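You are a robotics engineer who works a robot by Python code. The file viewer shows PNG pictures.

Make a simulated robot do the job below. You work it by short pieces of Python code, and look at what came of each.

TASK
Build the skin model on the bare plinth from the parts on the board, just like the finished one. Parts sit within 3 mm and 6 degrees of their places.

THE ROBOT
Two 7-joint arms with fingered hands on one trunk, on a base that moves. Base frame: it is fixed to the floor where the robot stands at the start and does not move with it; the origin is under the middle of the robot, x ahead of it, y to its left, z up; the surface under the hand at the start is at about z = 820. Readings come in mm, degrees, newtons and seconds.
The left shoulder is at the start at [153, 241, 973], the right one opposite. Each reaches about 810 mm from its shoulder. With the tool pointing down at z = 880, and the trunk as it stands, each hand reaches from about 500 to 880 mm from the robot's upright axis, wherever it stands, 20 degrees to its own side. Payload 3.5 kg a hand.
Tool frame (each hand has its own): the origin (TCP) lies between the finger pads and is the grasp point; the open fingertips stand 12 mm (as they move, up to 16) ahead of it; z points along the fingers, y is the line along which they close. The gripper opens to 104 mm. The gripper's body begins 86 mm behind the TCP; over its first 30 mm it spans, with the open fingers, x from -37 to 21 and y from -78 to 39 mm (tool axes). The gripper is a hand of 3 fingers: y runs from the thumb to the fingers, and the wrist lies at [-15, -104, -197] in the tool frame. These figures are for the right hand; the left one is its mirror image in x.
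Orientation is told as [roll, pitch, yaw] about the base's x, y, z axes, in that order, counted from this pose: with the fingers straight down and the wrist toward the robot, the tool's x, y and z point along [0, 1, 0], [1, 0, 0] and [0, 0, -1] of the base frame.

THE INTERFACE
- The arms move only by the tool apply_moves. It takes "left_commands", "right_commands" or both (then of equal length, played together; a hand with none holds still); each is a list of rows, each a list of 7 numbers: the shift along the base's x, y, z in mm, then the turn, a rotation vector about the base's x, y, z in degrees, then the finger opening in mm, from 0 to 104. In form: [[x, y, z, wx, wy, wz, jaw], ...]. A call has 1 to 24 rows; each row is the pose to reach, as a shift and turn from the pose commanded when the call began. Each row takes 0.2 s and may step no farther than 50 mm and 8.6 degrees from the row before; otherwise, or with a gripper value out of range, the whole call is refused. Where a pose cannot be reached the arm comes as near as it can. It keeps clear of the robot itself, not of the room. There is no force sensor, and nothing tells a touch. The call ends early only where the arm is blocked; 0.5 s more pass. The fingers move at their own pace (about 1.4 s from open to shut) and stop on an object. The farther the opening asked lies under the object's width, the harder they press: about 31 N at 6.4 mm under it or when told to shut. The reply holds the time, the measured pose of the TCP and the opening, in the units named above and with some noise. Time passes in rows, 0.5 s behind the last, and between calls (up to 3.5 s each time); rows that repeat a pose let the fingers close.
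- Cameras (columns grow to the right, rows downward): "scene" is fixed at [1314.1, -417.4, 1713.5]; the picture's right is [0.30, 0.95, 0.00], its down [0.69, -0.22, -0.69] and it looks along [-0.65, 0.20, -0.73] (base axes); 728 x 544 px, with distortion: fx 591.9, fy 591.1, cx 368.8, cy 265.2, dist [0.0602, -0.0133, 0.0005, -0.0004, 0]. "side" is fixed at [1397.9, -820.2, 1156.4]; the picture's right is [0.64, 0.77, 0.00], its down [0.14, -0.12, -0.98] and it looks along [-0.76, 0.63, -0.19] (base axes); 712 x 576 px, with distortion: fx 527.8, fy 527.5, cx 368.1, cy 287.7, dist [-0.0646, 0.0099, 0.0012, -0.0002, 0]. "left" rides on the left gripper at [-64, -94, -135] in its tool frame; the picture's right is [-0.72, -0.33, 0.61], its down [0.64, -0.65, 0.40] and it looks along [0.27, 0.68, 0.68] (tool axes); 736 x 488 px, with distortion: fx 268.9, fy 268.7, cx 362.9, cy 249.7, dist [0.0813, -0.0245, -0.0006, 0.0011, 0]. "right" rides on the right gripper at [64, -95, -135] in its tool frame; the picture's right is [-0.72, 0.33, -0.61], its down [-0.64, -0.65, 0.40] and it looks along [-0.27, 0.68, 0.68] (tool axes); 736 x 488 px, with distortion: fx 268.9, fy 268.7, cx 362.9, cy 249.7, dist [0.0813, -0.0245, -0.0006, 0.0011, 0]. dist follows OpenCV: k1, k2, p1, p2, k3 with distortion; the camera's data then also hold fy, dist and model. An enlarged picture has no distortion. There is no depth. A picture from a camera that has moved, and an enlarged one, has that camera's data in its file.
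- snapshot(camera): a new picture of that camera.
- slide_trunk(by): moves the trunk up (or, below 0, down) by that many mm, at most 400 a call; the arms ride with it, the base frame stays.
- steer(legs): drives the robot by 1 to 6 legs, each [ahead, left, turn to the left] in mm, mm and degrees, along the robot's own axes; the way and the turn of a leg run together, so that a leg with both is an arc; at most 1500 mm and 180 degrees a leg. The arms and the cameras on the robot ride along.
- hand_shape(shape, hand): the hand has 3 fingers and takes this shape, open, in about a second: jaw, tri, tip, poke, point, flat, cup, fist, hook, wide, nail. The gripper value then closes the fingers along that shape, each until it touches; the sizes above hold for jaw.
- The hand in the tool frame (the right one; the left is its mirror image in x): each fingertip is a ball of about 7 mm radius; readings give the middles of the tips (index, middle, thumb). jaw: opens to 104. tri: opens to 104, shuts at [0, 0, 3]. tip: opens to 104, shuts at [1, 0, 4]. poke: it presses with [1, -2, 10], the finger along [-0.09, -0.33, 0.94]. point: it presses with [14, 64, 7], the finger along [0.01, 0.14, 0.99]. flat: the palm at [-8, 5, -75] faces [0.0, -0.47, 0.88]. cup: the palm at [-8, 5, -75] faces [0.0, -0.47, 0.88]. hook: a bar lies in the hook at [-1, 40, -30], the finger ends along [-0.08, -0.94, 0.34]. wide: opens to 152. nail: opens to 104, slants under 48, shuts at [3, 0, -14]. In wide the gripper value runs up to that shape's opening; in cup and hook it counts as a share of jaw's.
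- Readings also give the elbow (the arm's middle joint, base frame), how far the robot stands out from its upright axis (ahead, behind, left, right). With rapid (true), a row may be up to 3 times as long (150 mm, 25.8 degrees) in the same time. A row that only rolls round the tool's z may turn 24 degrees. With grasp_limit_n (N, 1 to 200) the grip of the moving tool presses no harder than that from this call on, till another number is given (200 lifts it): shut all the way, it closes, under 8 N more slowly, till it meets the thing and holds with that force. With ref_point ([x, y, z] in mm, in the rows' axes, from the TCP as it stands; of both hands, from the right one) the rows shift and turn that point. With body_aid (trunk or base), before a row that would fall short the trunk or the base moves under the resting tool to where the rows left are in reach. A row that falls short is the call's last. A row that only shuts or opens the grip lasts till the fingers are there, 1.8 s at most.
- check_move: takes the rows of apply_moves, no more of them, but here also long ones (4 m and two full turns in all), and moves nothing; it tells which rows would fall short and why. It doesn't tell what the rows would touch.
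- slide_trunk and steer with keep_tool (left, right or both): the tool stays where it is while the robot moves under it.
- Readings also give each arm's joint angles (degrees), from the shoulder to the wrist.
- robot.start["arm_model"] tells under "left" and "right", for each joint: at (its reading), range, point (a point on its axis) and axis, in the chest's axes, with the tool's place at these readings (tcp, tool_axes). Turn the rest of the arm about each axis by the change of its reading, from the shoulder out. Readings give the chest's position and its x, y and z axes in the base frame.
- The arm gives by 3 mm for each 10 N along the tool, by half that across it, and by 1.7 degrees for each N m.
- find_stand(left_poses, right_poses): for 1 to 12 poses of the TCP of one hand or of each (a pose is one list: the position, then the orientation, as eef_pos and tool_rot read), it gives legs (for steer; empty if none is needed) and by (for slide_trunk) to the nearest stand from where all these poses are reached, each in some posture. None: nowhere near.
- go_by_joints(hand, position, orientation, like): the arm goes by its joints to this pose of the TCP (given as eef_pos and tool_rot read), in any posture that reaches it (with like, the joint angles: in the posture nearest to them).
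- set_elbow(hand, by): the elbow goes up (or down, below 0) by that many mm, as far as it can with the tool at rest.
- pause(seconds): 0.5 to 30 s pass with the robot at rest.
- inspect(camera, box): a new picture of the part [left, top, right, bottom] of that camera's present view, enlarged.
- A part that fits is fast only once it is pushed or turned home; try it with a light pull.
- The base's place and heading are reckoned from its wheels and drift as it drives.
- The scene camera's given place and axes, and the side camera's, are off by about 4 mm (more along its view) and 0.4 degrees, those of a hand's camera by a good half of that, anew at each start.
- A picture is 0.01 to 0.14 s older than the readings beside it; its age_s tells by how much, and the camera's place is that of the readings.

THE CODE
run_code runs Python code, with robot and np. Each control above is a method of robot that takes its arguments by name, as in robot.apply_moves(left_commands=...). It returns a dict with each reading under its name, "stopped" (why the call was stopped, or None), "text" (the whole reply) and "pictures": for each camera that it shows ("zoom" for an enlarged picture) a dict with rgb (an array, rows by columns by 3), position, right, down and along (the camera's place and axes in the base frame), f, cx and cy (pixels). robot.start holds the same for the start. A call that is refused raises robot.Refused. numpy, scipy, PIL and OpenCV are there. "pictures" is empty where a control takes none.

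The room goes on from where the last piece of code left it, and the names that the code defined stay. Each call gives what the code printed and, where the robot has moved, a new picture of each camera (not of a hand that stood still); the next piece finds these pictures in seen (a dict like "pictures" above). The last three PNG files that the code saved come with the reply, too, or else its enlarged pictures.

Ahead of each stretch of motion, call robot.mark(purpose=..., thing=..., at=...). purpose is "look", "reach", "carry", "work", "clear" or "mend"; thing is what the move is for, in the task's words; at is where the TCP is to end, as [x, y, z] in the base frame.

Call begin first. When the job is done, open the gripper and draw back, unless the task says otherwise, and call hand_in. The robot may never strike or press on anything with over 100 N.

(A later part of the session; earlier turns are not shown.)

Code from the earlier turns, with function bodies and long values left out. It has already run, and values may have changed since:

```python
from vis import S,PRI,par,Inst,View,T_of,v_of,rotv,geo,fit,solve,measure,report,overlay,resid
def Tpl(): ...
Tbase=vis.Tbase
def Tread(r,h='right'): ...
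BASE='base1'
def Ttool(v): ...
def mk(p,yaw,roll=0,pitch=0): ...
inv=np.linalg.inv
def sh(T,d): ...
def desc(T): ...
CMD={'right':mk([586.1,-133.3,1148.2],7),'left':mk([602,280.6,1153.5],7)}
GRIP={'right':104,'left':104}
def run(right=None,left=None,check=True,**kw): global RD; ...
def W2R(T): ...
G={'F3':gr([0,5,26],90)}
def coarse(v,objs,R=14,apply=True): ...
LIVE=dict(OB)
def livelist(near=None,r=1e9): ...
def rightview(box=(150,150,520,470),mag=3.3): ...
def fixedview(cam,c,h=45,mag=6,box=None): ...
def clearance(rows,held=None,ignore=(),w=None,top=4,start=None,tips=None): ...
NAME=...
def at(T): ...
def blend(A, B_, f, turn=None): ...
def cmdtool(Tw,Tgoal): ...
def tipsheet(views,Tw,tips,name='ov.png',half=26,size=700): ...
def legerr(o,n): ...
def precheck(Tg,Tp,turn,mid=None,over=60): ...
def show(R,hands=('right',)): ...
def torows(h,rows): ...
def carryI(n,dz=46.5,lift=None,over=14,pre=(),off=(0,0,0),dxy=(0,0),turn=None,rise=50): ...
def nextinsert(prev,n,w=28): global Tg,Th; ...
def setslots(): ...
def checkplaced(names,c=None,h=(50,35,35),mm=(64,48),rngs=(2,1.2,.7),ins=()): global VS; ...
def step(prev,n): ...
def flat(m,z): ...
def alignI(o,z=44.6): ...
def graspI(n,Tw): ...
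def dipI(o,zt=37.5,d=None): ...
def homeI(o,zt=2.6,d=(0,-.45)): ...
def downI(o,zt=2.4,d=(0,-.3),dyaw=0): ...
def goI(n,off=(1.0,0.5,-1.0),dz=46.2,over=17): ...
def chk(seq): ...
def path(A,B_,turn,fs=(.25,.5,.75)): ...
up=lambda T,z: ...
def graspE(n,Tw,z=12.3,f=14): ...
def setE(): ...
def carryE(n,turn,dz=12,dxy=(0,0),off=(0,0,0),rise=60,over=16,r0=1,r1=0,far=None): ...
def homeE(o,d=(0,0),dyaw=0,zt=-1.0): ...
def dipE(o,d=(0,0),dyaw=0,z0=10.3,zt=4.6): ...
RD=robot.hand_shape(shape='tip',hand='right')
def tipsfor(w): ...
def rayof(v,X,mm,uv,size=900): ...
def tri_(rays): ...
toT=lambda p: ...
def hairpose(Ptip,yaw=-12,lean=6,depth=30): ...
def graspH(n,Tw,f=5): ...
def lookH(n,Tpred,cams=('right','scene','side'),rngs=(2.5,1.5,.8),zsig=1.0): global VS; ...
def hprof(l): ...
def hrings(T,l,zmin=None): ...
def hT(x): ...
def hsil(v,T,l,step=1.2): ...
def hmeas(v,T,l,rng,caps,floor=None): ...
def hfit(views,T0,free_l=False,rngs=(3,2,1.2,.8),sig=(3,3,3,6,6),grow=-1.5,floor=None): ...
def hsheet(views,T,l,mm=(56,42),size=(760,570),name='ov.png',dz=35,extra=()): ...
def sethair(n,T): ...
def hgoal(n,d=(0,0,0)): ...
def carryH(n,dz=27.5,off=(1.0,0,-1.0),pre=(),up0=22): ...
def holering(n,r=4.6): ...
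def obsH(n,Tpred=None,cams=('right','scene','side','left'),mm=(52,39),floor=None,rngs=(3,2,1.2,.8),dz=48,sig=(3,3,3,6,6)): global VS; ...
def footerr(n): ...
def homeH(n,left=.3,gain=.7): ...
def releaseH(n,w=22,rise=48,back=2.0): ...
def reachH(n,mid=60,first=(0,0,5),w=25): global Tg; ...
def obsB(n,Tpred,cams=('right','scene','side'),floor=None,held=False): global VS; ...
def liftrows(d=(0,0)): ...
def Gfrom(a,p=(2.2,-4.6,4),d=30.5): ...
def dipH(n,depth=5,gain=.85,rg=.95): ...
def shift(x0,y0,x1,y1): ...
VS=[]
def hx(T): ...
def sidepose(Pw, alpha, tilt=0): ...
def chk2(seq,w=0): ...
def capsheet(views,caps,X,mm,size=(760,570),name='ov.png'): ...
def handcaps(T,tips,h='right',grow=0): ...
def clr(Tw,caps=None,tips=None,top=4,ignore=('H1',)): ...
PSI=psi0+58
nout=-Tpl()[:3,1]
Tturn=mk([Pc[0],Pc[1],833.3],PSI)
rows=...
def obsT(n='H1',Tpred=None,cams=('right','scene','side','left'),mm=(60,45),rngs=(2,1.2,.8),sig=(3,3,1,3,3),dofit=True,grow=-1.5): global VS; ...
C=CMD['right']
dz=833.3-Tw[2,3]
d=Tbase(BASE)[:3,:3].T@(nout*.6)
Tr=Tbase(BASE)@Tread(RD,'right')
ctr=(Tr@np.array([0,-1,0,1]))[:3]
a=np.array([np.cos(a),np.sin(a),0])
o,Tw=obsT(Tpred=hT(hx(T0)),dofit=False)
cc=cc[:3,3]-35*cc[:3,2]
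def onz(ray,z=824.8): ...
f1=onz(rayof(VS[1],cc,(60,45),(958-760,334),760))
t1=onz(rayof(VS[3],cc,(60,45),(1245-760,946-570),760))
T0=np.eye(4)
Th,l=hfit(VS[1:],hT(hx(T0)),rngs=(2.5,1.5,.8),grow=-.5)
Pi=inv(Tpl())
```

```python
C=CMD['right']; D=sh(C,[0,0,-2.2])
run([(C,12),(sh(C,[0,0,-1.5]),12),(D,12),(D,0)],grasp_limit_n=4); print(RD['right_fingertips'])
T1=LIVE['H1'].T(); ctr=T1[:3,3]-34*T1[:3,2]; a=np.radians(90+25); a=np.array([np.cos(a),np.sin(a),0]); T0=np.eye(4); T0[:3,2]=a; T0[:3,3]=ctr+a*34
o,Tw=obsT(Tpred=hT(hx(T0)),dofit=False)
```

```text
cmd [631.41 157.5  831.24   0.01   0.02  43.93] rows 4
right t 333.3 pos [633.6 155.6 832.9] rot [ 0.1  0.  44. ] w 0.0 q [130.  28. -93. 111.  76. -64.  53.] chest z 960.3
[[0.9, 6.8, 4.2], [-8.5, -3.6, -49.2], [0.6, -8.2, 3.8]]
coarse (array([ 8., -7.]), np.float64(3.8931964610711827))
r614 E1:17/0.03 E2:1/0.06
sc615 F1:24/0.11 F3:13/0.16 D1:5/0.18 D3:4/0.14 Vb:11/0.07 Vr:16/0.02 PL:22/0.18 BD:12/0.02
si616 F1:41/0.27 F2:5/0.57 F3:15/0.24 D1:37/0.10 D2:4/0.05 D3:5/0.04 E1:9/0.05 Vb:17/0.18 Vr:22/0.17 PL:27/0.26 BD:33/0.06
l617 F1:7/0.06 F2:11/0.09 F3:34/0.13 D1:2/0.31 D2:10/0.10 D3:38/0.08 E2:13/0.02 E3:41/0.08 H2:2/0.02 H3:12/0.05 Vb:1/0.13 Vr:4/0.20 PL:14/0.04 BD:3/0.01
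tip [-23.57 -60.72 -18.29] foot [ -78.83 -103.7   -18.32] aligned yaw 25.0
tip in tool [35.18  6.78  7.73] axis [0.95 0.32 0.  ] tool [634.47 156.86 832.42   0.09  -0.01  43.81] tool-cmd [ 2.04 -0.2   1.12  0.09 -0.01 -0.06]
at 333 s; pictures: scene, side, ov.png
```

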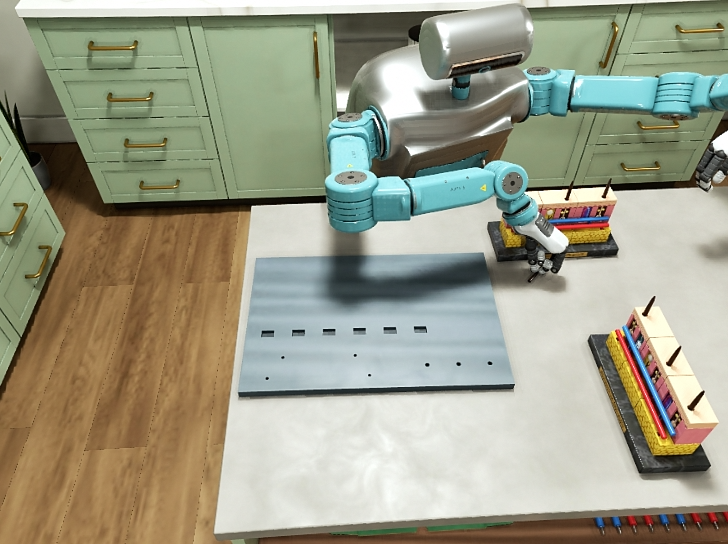

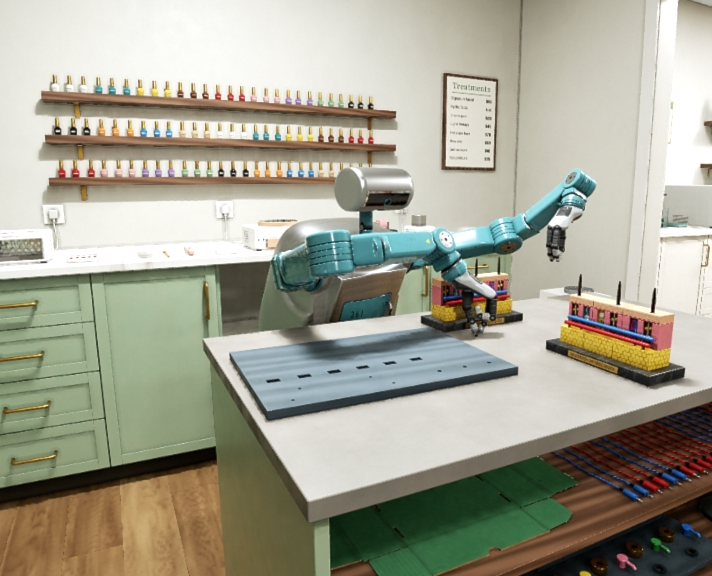

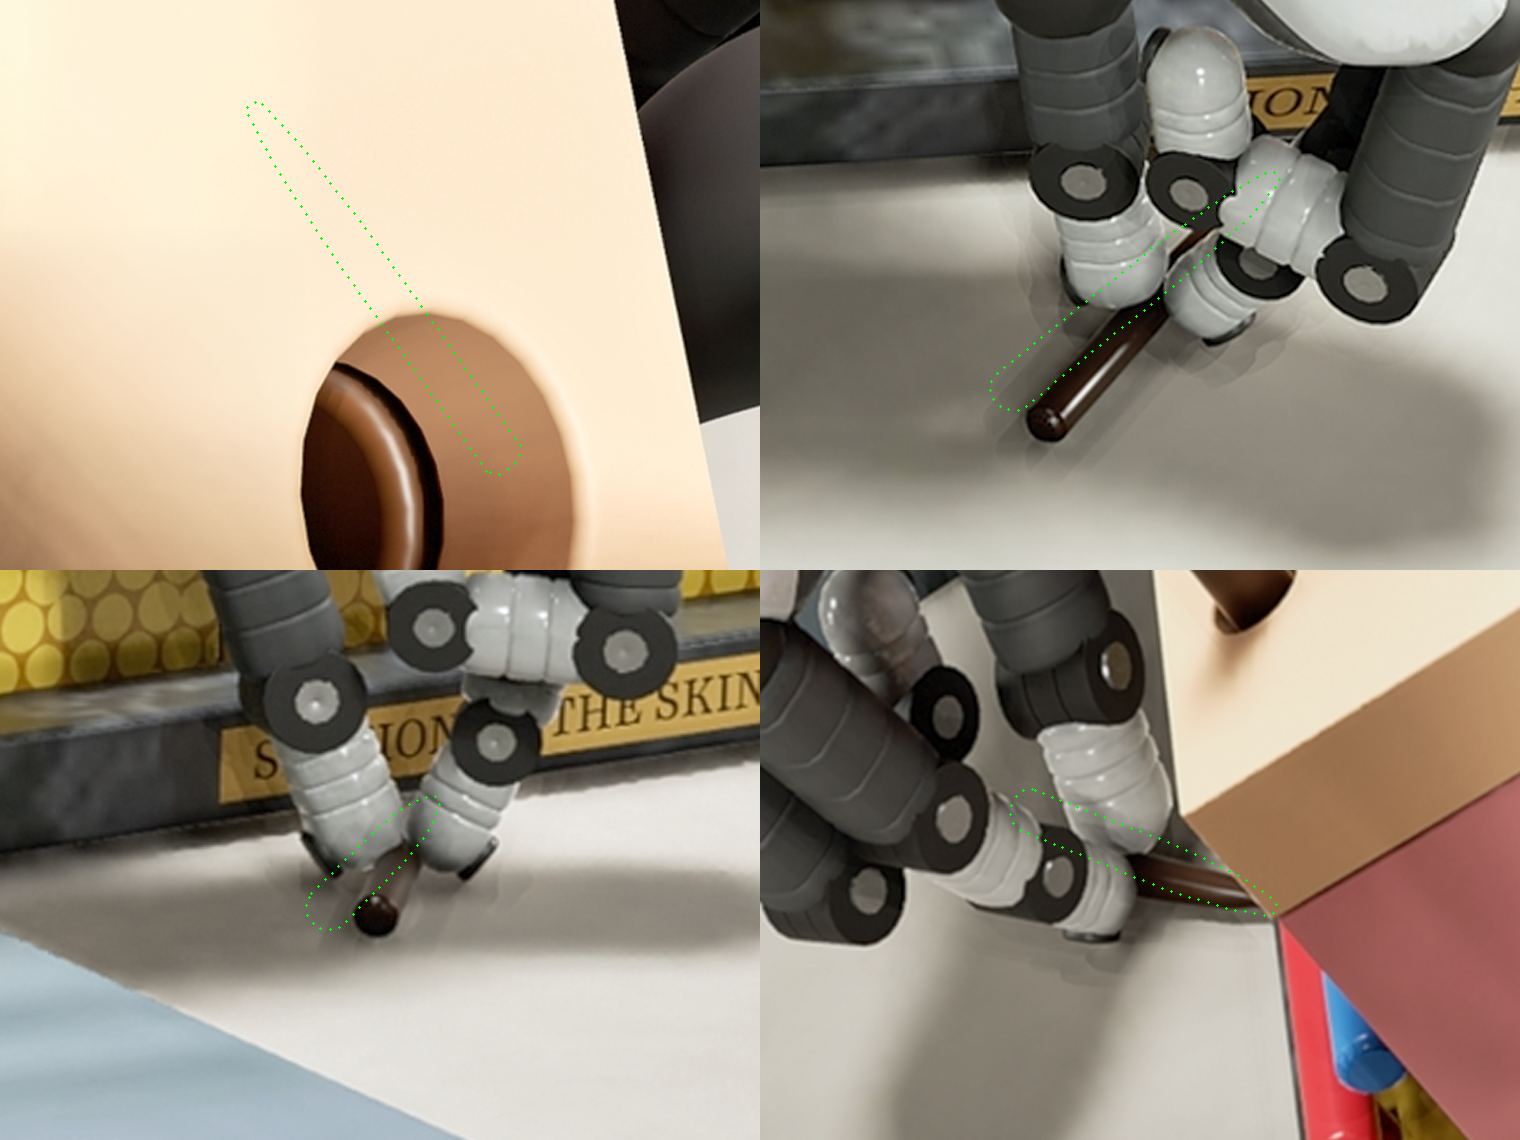

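```python
cc=LIVE['H1'].T(); cc=cc[:3,3]-35*cc[:3,2]
f1=onz(rayof(VS[1],cc,(60,45),(1044-760,424),760)); p1=onz(rayof(VS[3],cc,(60,45),(1230-760,888-570),760)); a=(p1-f1)/np.linalg.norm(p1-f1)
T0=np.eye(4); T0[:3,2]=a; T0[:3,3]=f1+a*69.5
Th,l=hfit(VS[1:],hT(hx(T0)),rngs=(2.5,1.5,.8),grow=-.5); o=sethair('H1',Th); G['H1']=inv(Th)@Tw
print('tip',(Pi@Th)[:3,3],'aligned yaw',np.degrees(np.arctan2(Th[1,2],Th[0,2]))-90,'in tool',(inv(Tw)@Th)[:3,2:].T)
C=CMD['right']; d=Tbase(BASE)[:3,:3].T@Tpl()[:3,:3]@np.array([-.33,-.944,0])*115
fr=np.cumsum([.25,.55,.85,1,1,1,1,1,.75,.4]); fr/=fr[-1]
rows=[(sh(C,d*f+[0,0,.7]),0) for f in fr]; clearance(rows,ignore=('H1',),w=0,tips=RD['right_fingertips'])
robot.mark(purpose='mend',thing=NAME['H1'],at=at(rows[-1][0]))
run(rows); print(RD['right_fingertips'])
o,Tw=obsT(Tpred=Tbase(BASE)@Tread(RD,'right')@inv(G['H1']),dofit=False)
```

```text
hair pts [51, 23, 26] med res mm 0.09 x [615.57 185.22 825.85 -75.68 -47.    70.  ] sd [0.29 0.32 0.6  0.26 0.7  0.01]
tip [-25.13 -61.67 -17.2 ] aligned yaw 31.84486443599451 in tool [[ 0.98  0.21 -0.01]
 [33.54  5.99  6.63]]
clearance [('hand-PL', 11.2, 1), ('hand-E1', 18.6, 1), ('hand-F1', 21.5, 1), ('hand-Vr', 23.8, 1)]
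cmd [728.85  96.41 831.98   0.01   0.02  43.93] rows 10
right t 335.7 pos [730.   95.4 834.1] rot [ 0.2  0.  44. ] w 0.0 q [126.  34. -93.  94.  85. -60.  28.] chest z 959.7
[[1.8, 3.7, 3.6], [-8.3, -3.7, -54.9], [0.7, -4.6, 2.5]]
coarse (array([-10.,   5.]), np.float64(2.8370438200858907))
r621 PL:3/0.03 BD:15/0.02
sc622 BD:18/0.02
si623 F1:34/0.30 F2:7/0.49 D1:11/0.40 D2:6/0.46 Vb:8/0.52 Vr:22/0.12 PL:10/0.37 BD:31/0.06
l624 Vb:5/0.39 Vr:11/0.09 PL:6/0.10 BD:12/0.13
tip [ -64.12 -169.47  -15.44] foot [-113.74 -218.84  -16.7 ] aligned yaw 31.976749078706916
tip in tool [33.3   5.72  6.72] axis [ 0.98  0.21 -0.01] tool [730.95  95.2  834.3    0.16  -0.01  43.88] tool-cmd [ 1.15 -0.66  2.24  0.16 -0.01  0.01]
at 336 s; pictures: scene, right, side, ov.png
```

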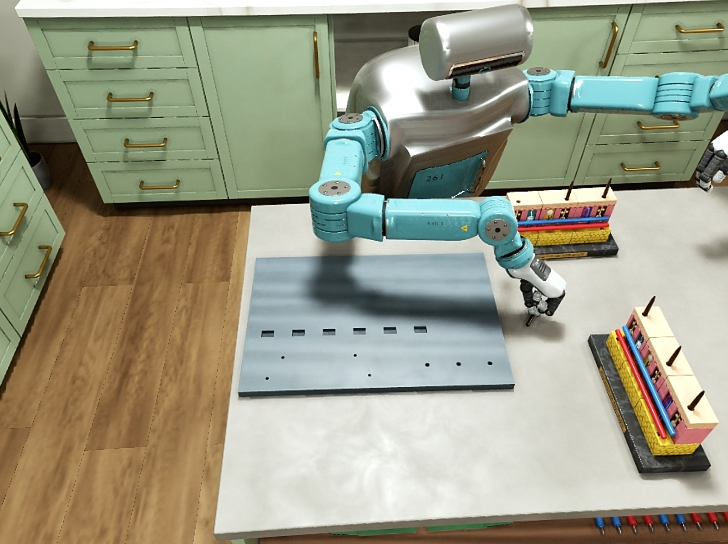

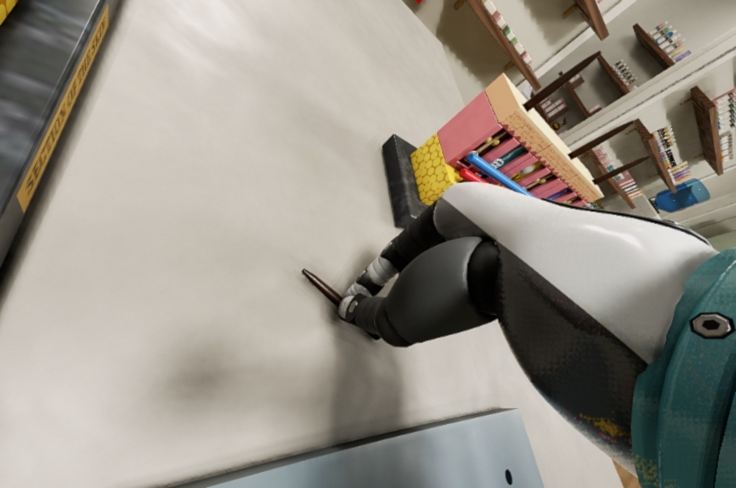

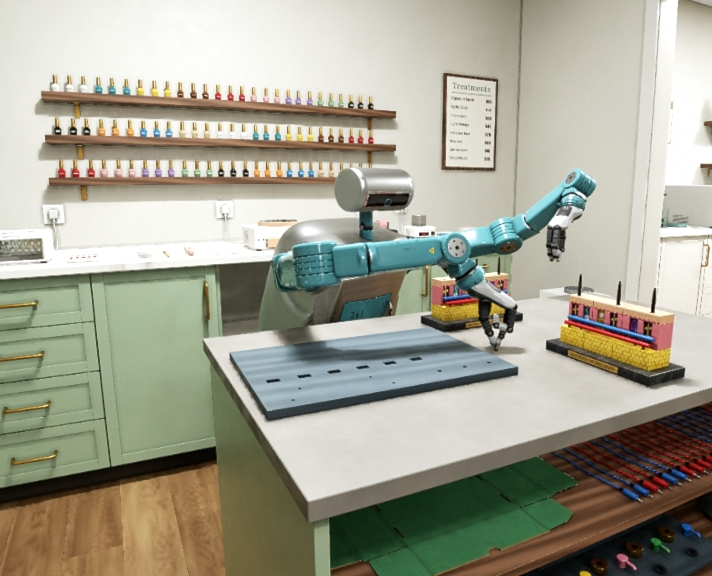

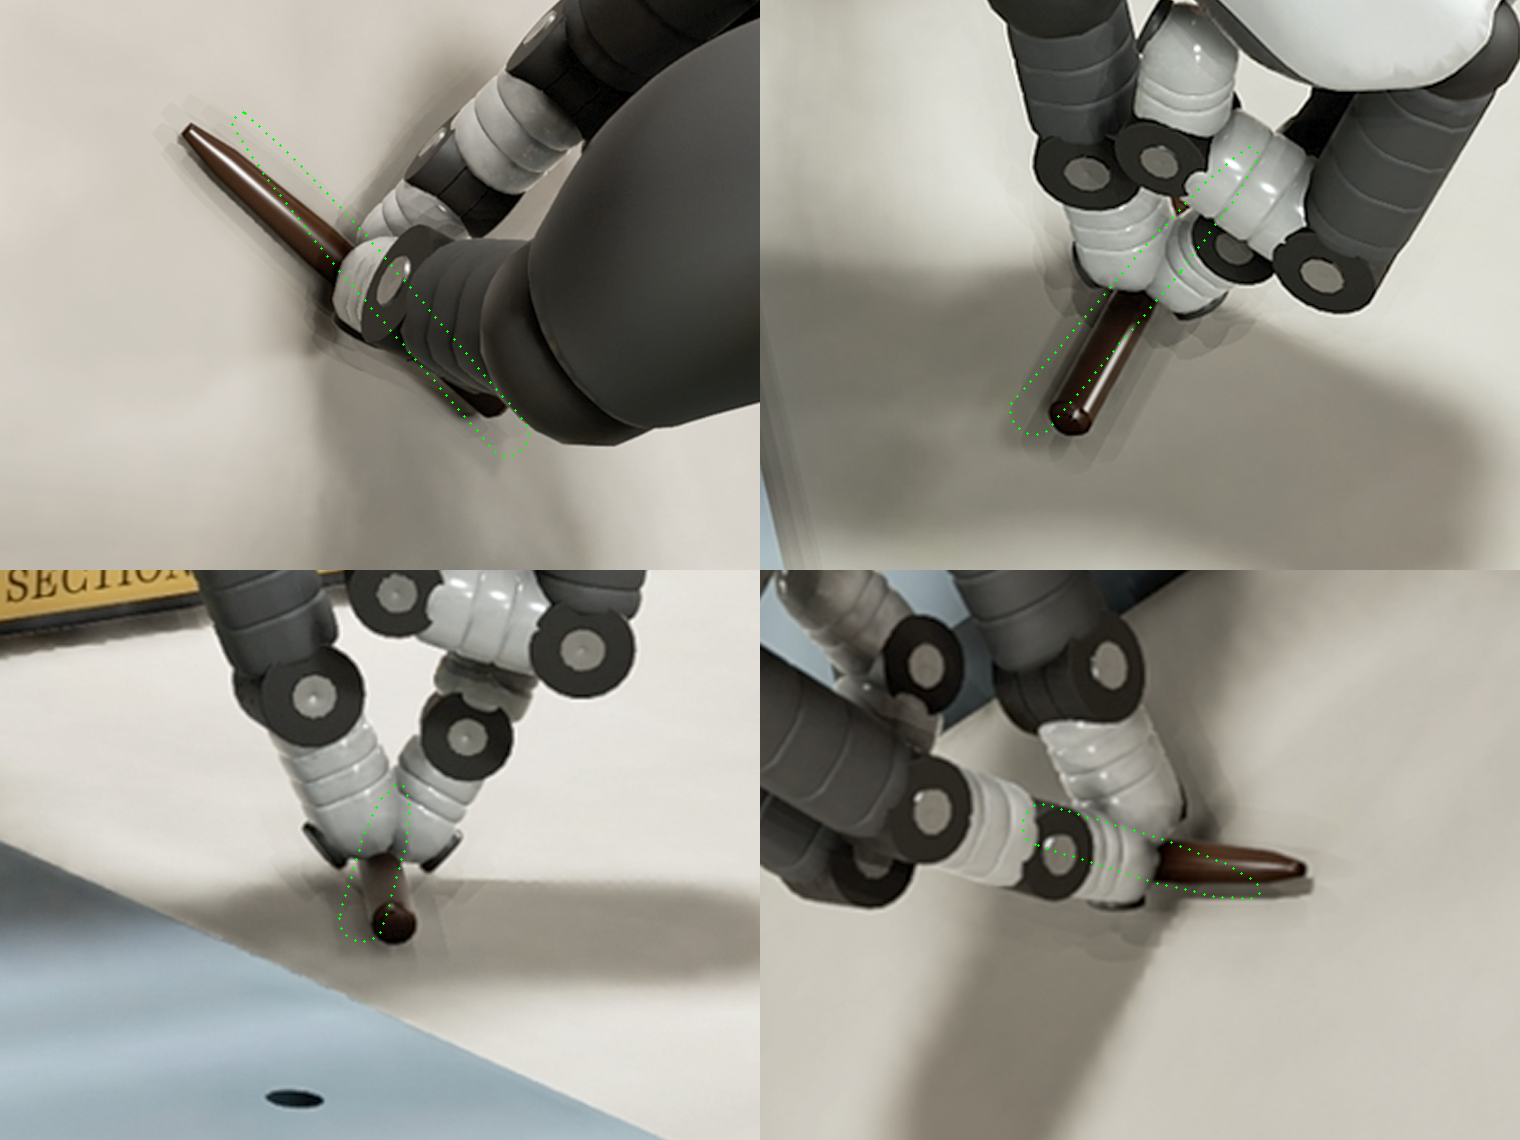

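```python
C=CMD['right']; robot.mark(purpose='mend',thing=NAME['H1'],at=at(up(C,16)))
run([(up(C,z),0) for z in(3,10,16)])
RD=robot.hand_shape(shape='nail',hand='right'); GRIP['right']=RD['right_grip_width']; print(RD['text'])
cc=LIVE['H1'].T(); cc=cc[:3,3]-35*cc[:3,2]
f1=onz(rayof(VS[1],cc,(60,45),(1069-760,419),760)); p1=onz(rayof(VS[3],cc,(60,45),(1304-760,869-570),760)); a=(p1-f1)/np.linalg.norm(p1-f1); print(np.linalg.norm(p1-f1))
T0=np.eye(4); T0[:3,2]=a; T0[:3,3]=p1
o,Tw=obsT(Tpred=hT(hx(T0)),rngs=(3,2,1.2,.8),mm=(80,60))
```

```text
cmd [728.85  96.41 847.98   0.01   0.02  43.93] rows 3
right t 336.6 pos [729.9  95.3 849.2] rot [ 0.1  0.1 44. ] w 0.0 q [127.  33. -92.  93.  86. -61.  27.] chest z 959.7
time_s: 337.5
left_eef_pos: [632.0, 491.3, 977.5]
left_tool_rot: [0.0, -0.1, -80.0]
left_grip_width: 19.3
left_shape: jaw
left_fingertips: [[-6.4, 17.4, 3.8], [11.1, 17.0, 4.1], [-0.3, -18.1, 3.6]]
left_joint angles: [124.5, 43.8, -56.8, 55.2, 111.4, -113.6, -58.4]
left_elbow: [401.6, 575.4, 1011.5]
right_eef_pos: [730.0, 95.5, 849.0]
right_tool_rot: [0.1, 0.1, 44.0]
right_grip_width: 93.9
right_shape: nail
right_fingertips: [[0.4, 54.6, 4.4], [-7.6, -3.6, -48.3], [-0.4, -56.0, 1.6]]
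right_joint angles: [127.4, 33.2, -91.8, 93.3, 86.1, -61.4, 27.0]
right_elbow: [532.4, -234.0, 1017.8]
trunk travel left (down, up): [-55.0, 699.0]
robot x, y, heading: [64.7, 95.8, 6.9]
stands out: [713.0, 240.0, 506.0, 445.0]
chest position: [211.1, 112.1, 959.7]
chest axes: [[0.9097, 0.1115, -0.4001], [-0.1217, 0.9926, 0.0], [0.3971, 0.0487, 0.9165]]
68.31667059088757
coarse (array([-10.,   2.]), np.float64(2.823292481548325))
r627 PL:6/0.03 BD:17/0.02
sc628 BD:17/0.02
si629 F1:34/0.26 F2:6/0.26 D1:12/0.32 D2:2/1.09 Vb:6/0.57 Vr:18/0.13 PL:19/0.29 BD:31/0.05
l630 Vb:4/0.14 Vr:10/0.14 PL:6/0.08 BD:13/0.20
hair pts [90, 72, 39, 78] med res mm 0.15 x [704.49 123.06 824.78 -68.   -59.27  70.  ] sd [0.09 0.1  0.08 0.11 0.1  0.01]
tip [ -65.91 -162.2   -18.33] foot [-107.1  -218.8   -18.11] aligned yaw 41.07815627324288
tip in tool [37.83 -0.44 23.28] axis [1.   0.05 0.01] tool [731.08  96.09 847.99   0.1    0.12  43.85] tool-cmd [ 1.28  0.23 -0.07  0.1   0.12 -0.02]
at 338 s; pictures: scene, right, side, ov.png
```

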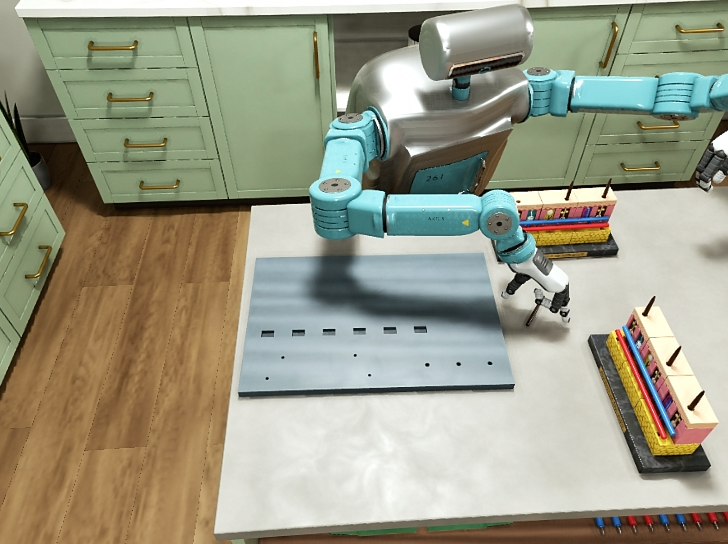

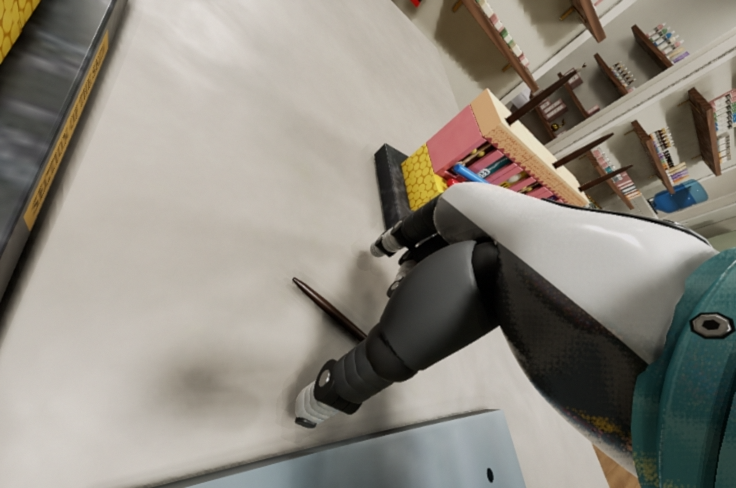

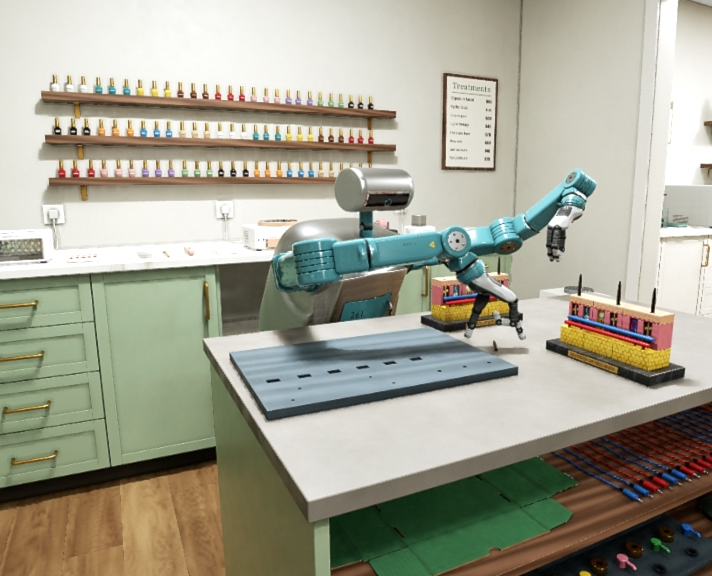

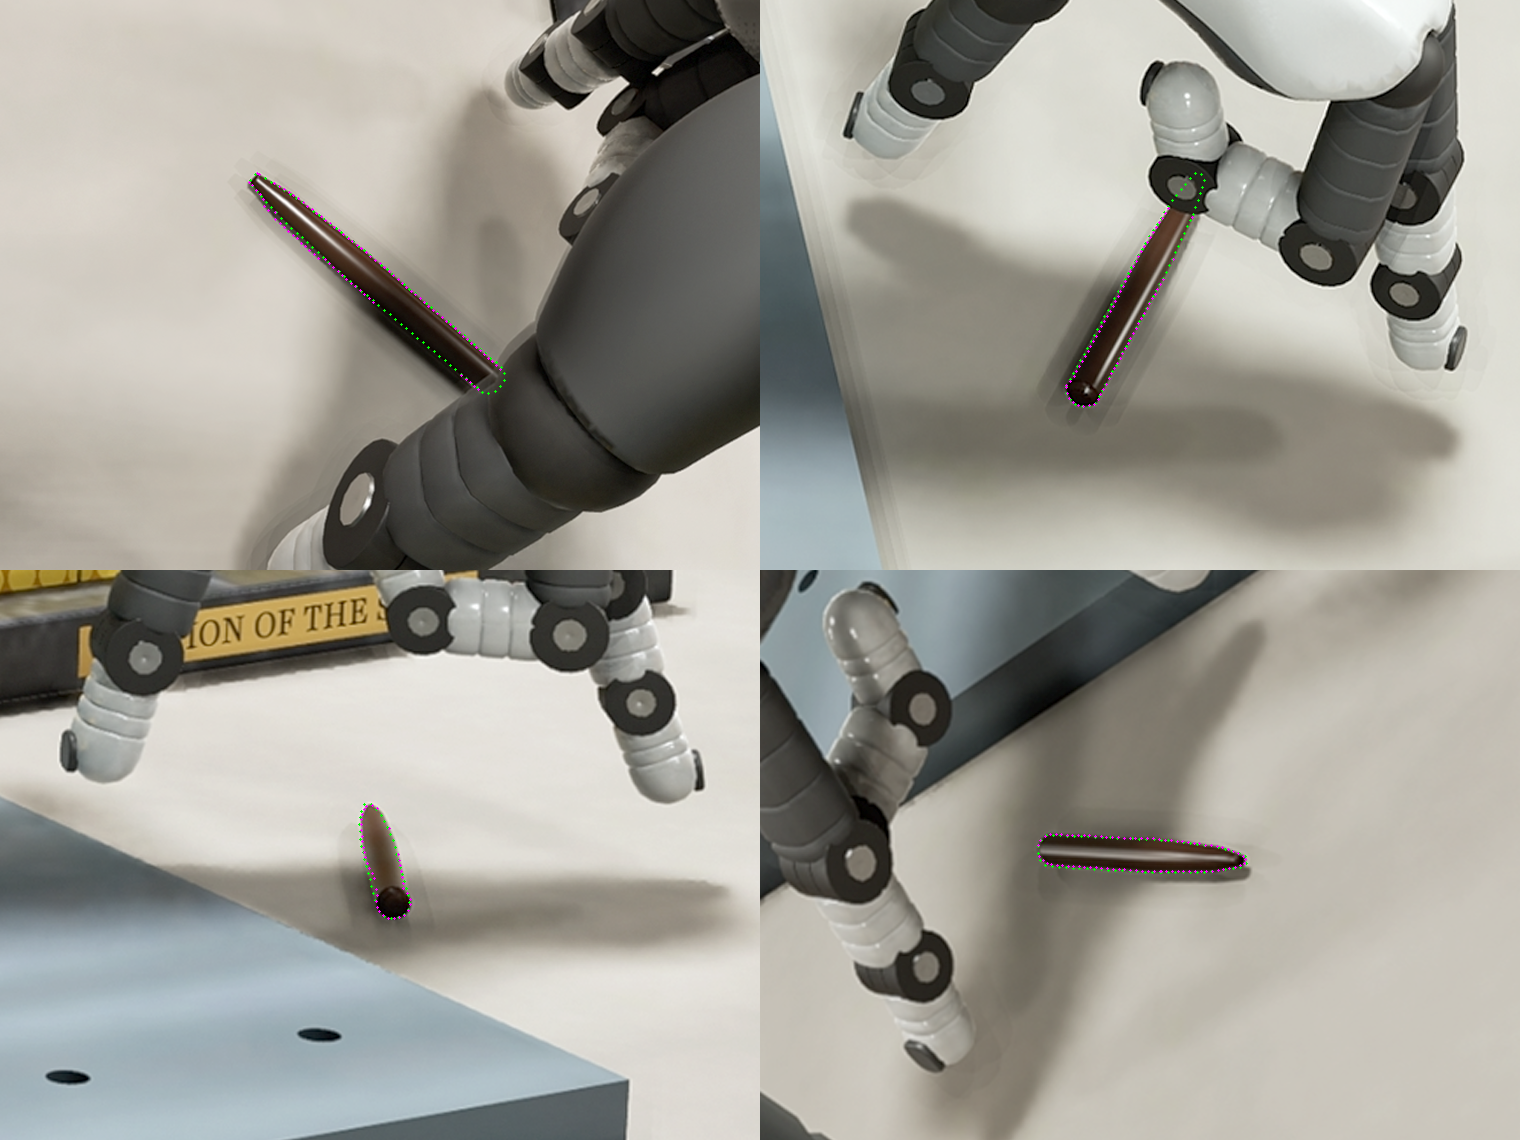

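```python
Th=LIVE['H1'].T(); psi=np.degrees(np.arctan2(Th[1,2],Th[0,2]))-90; Pg=Th[:3,3]-24*Th[:3,2]
Tn=mk([Pg[0],Pg[1],816],psi); Tn[:3,3]-=Tn[:3,:3]@np.array([3,0,0])
print(clr(Tn,tips=[[3,16,-14],[-8.6,-3,-50],[3,-16,-14]]))
C=CMD['right']; H_=cmdtool(Tw,up(Tn,17)); A=sh(H_,[0,0,11])
rows=[(blend(C,A,f),18) for f in(.12,.35,.62,.85,1)]+[(blend(A,H_,f),18) for f in(.3,.65,.9,1)]
robot.mark(purpose='mend',thing=NAME['H1'],at=at(W2R(Tn)))
run(rows); print(RD['right_fingertips'])
o,Tw=obsT(mm=(56,42)); tipsheet(VS[:3],Tw,[RD['right_fingertips'][0],RD['right_fingertips'][2]],name='ov1.png',half=32,size=520)
```

```text
[(35.9, 8, 'BD'), (37.7, 7, 'BD'), (40.8, 6, 'BD'), (42.4, 12, 'E1')]
cmd [719.98 103.08 832.98  -0.09  -0.1   41.15] rows 9
right t 340.3 pos [720.3 102.8 834.3] rot [-0.2 -0.2 41.2] w 20.3 q [127.  33. -93.  97.  81. -61.  35.] chest z 959.7
[[3.2, 16.0, -14.0], [-9.3, -4.9, -47.0], [3.7, -18.0, -15.2]]
coarse (array([-5.,  0.]), np.float64(2.3561710666121116))
r633 PL:13/0.01 BD:12/0.00
sc634 BD:16/0.02
si635 F1:34/0.31 F2:5/0.29 D1:11/0.31 D2:3/0.02 Vb:8/0.52 Vr:20/0.09 PL:9/0.37 BD:31/0.07
l636 Vb:6/0.27 Vr:11/0.13 PL:6/0.09 BD:12/0.18
hair pts [46, 84, 41, 55] med res mm 0.21 x [704.46 123.09 824.85 -67.83 -59.3   70.  ] sd [0.1  0.12 0.08 0.13 0.13 0.01]
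tip [ -65.89 -162.17  -18.26] foot [-107.   -218.82  -18.17] aligned yaw 41.15787130694525
tip in tool [25.87  0.22  7.9 ] axis [ 1.  0. -0.] tool [721.32 103.5  832.83  -0.18  -0.23  41.27] tool-cmd [ 0.38  0.96 -0.23 -0.09 -0.11  0.17]
at 340 s; pictures: scene, right, side, ov.png, ov1.png
```

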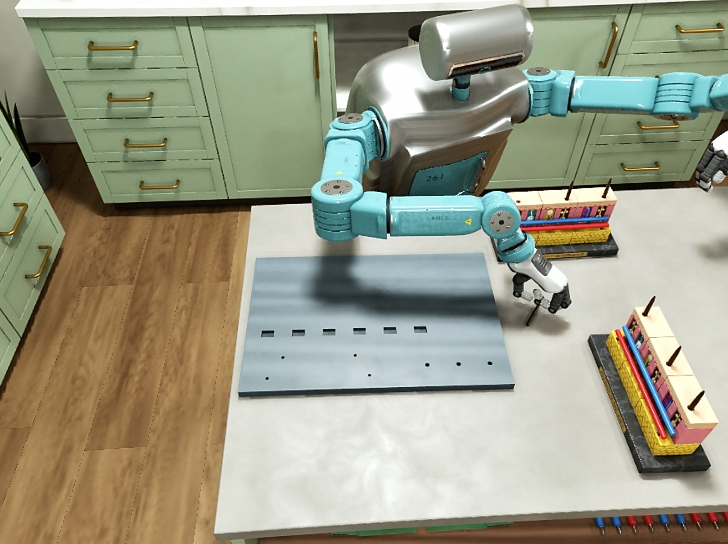

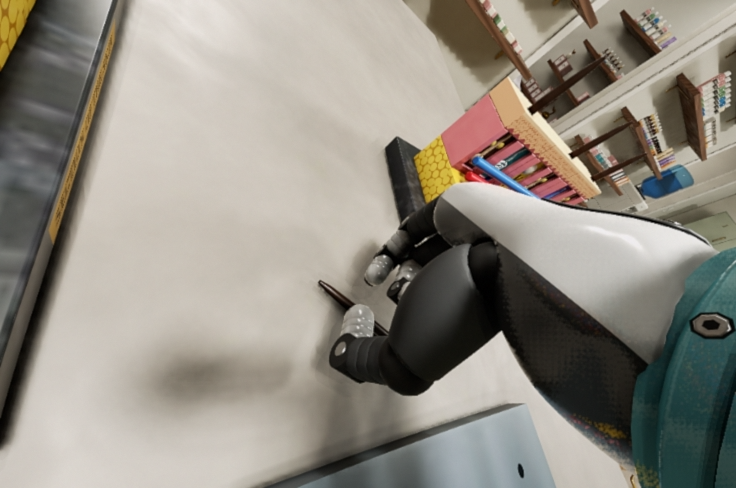

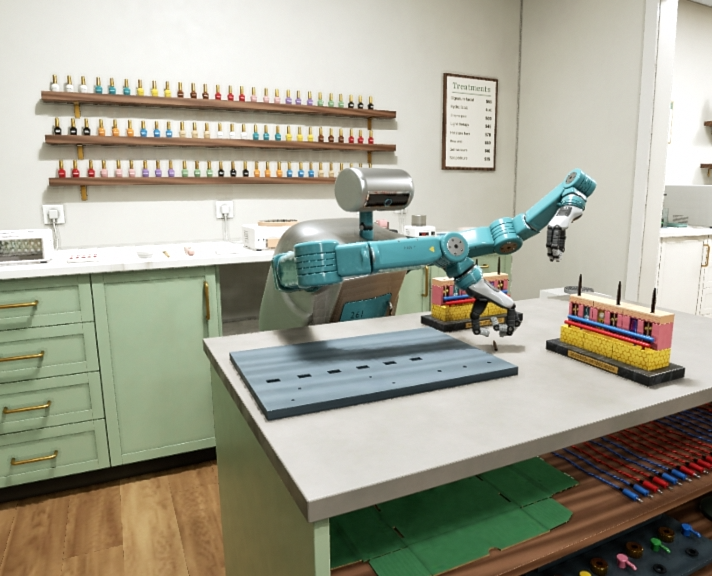

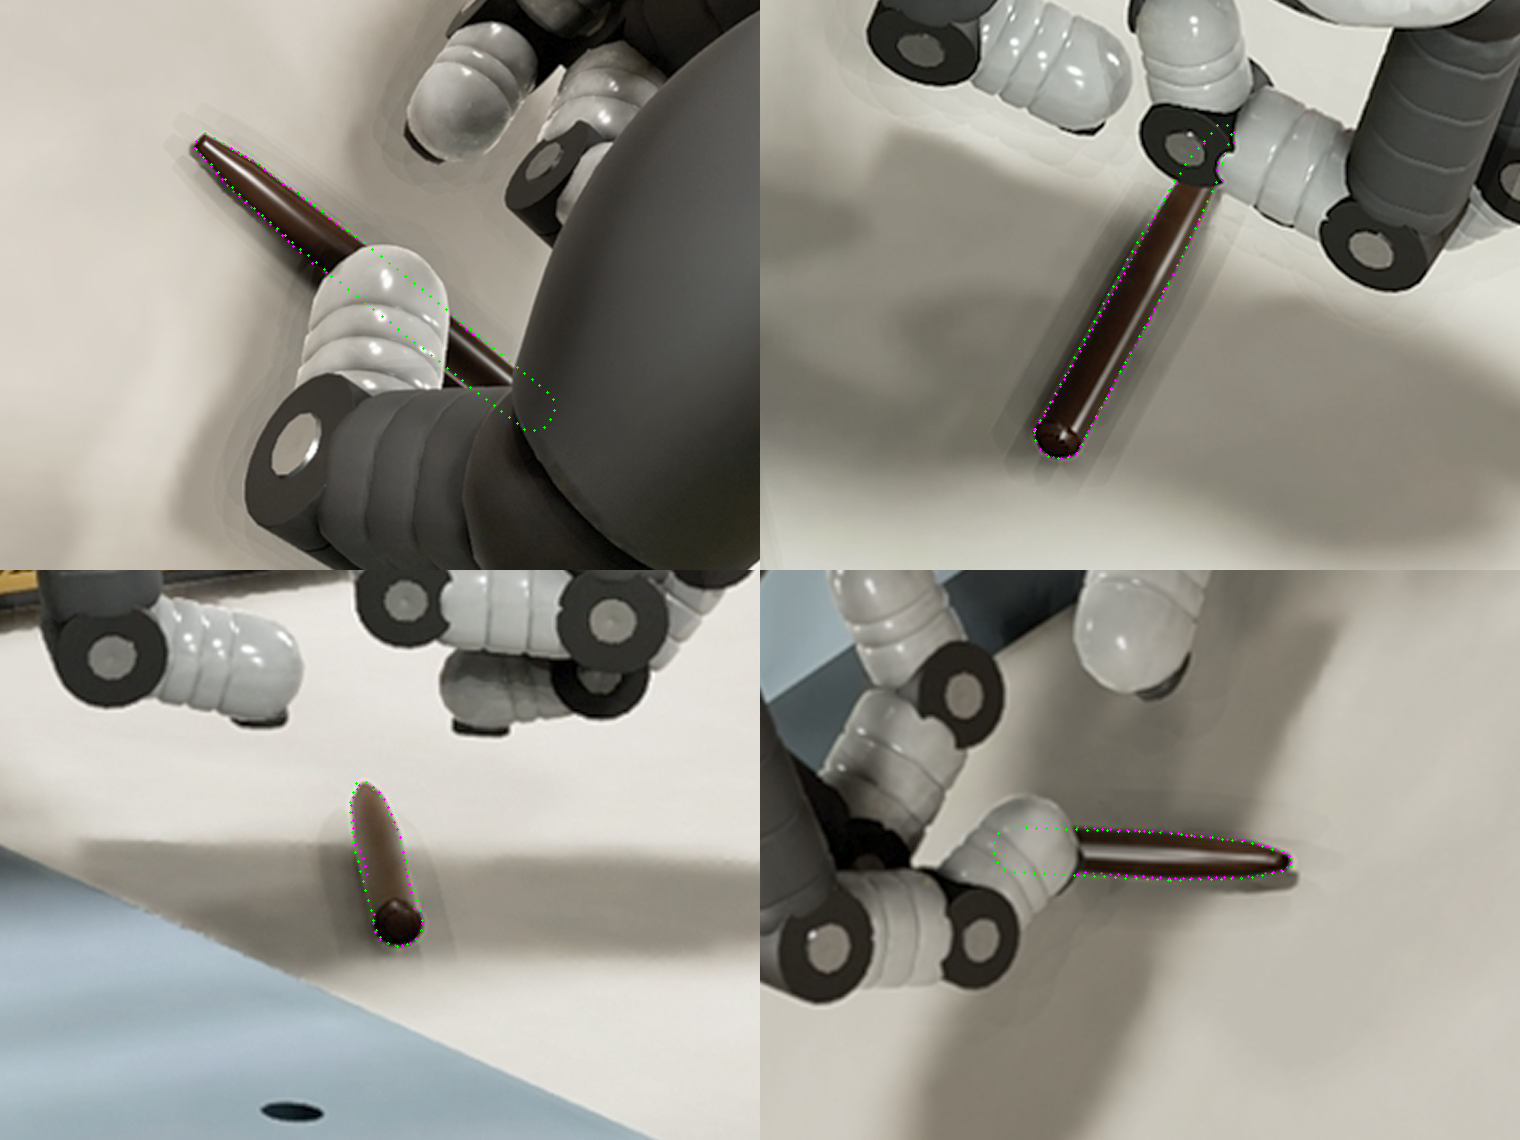

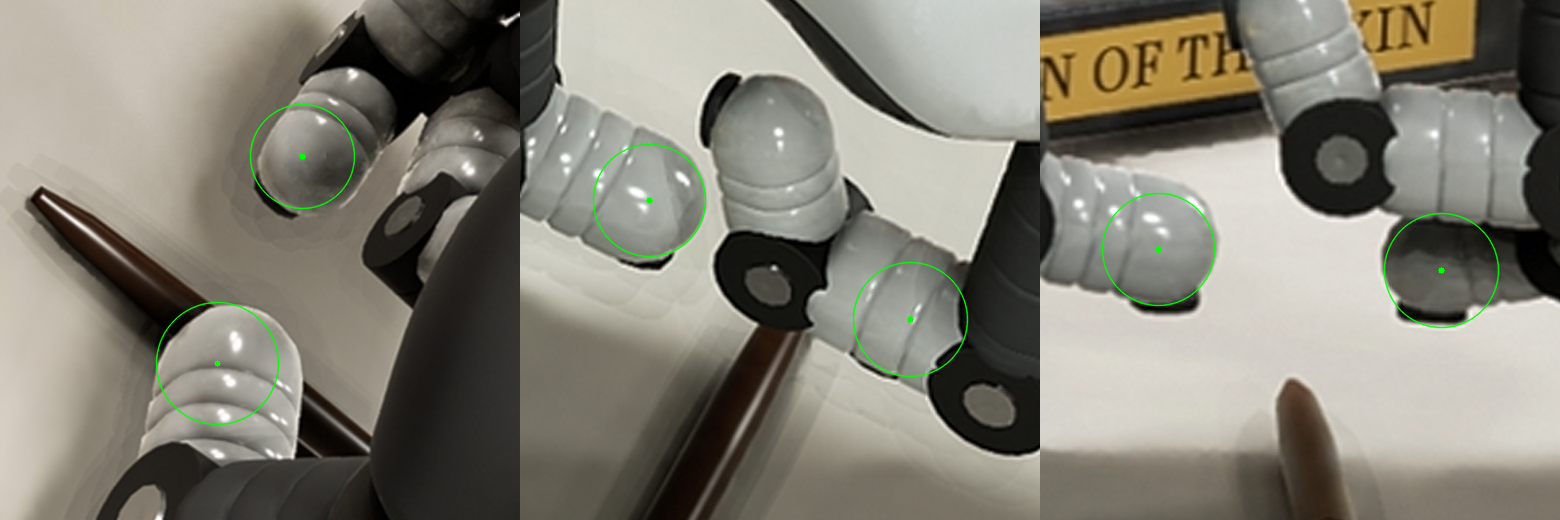

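```python
C=CMD['right']; D=sh(C,C[:3,:3]@np.array([-.7,.9,0])+[0,0,-19.8])
run([(blend(C,D,f),18) for f in(.25,.58,.82,.95,1)]+[(D,0)],grasp_limit_n=5); print(RD['right_fingertips'])
o,Tw=obsT(mm=(40,30),rngs=(2.5,1.5,.8))
```

```text
cmd [721.12 103.14 813.19  -0.09  -0.1   41.15] rows 6
right t 343.0 pos [721.8 102.5 812. ] rot [-0.1 -0.2 41.5] w 2.1 q [126.  33. -95.  98.  79. -58.  36.] chest z 959.5
[[3.6, 5.6, -13.7], [-9.6, -4.2, -51.2], [2.0, -10.5, -16.4]]
coarse (array([ 7., -1.]), np.float64(3.7210564781947246))
r639 PL:5/0.10 BD:8/0.00
sc640 BD:17/0.02
si641 F1:34/0.30 D1:11/0.35 Vb:6/0.54 Vr:11/0.09 PL:11/0.28 BD:31/0.06
l642 Vb:4/0.20 Vr:11/0.13 PL:6/0.09 BD:12/0.17
hair pts [21, 26, 13, 24] med res mm 0.31 x [700.71 124.84 824.99 -66.32 -58.25  70.  ] sd [0.16 0.21 0.18 0.22 0.27 0.01]
tip [ -65.02 -158.12  -18.11] foot [-105.98 -214.84  -20.26] aligned yaw 41.29415504168148
tip in tool [ 29.28  -0.6  -12.22] axis [ 1.   -0.   -0.03] tool [720.5  103.24 812.79  -0.05  -0.19  41.25] tool-cmd [-1.59  0.63 -0.48  0.05 -0.07  0.15]
at 343 s; pictures: scene, right, side, ov.png
```

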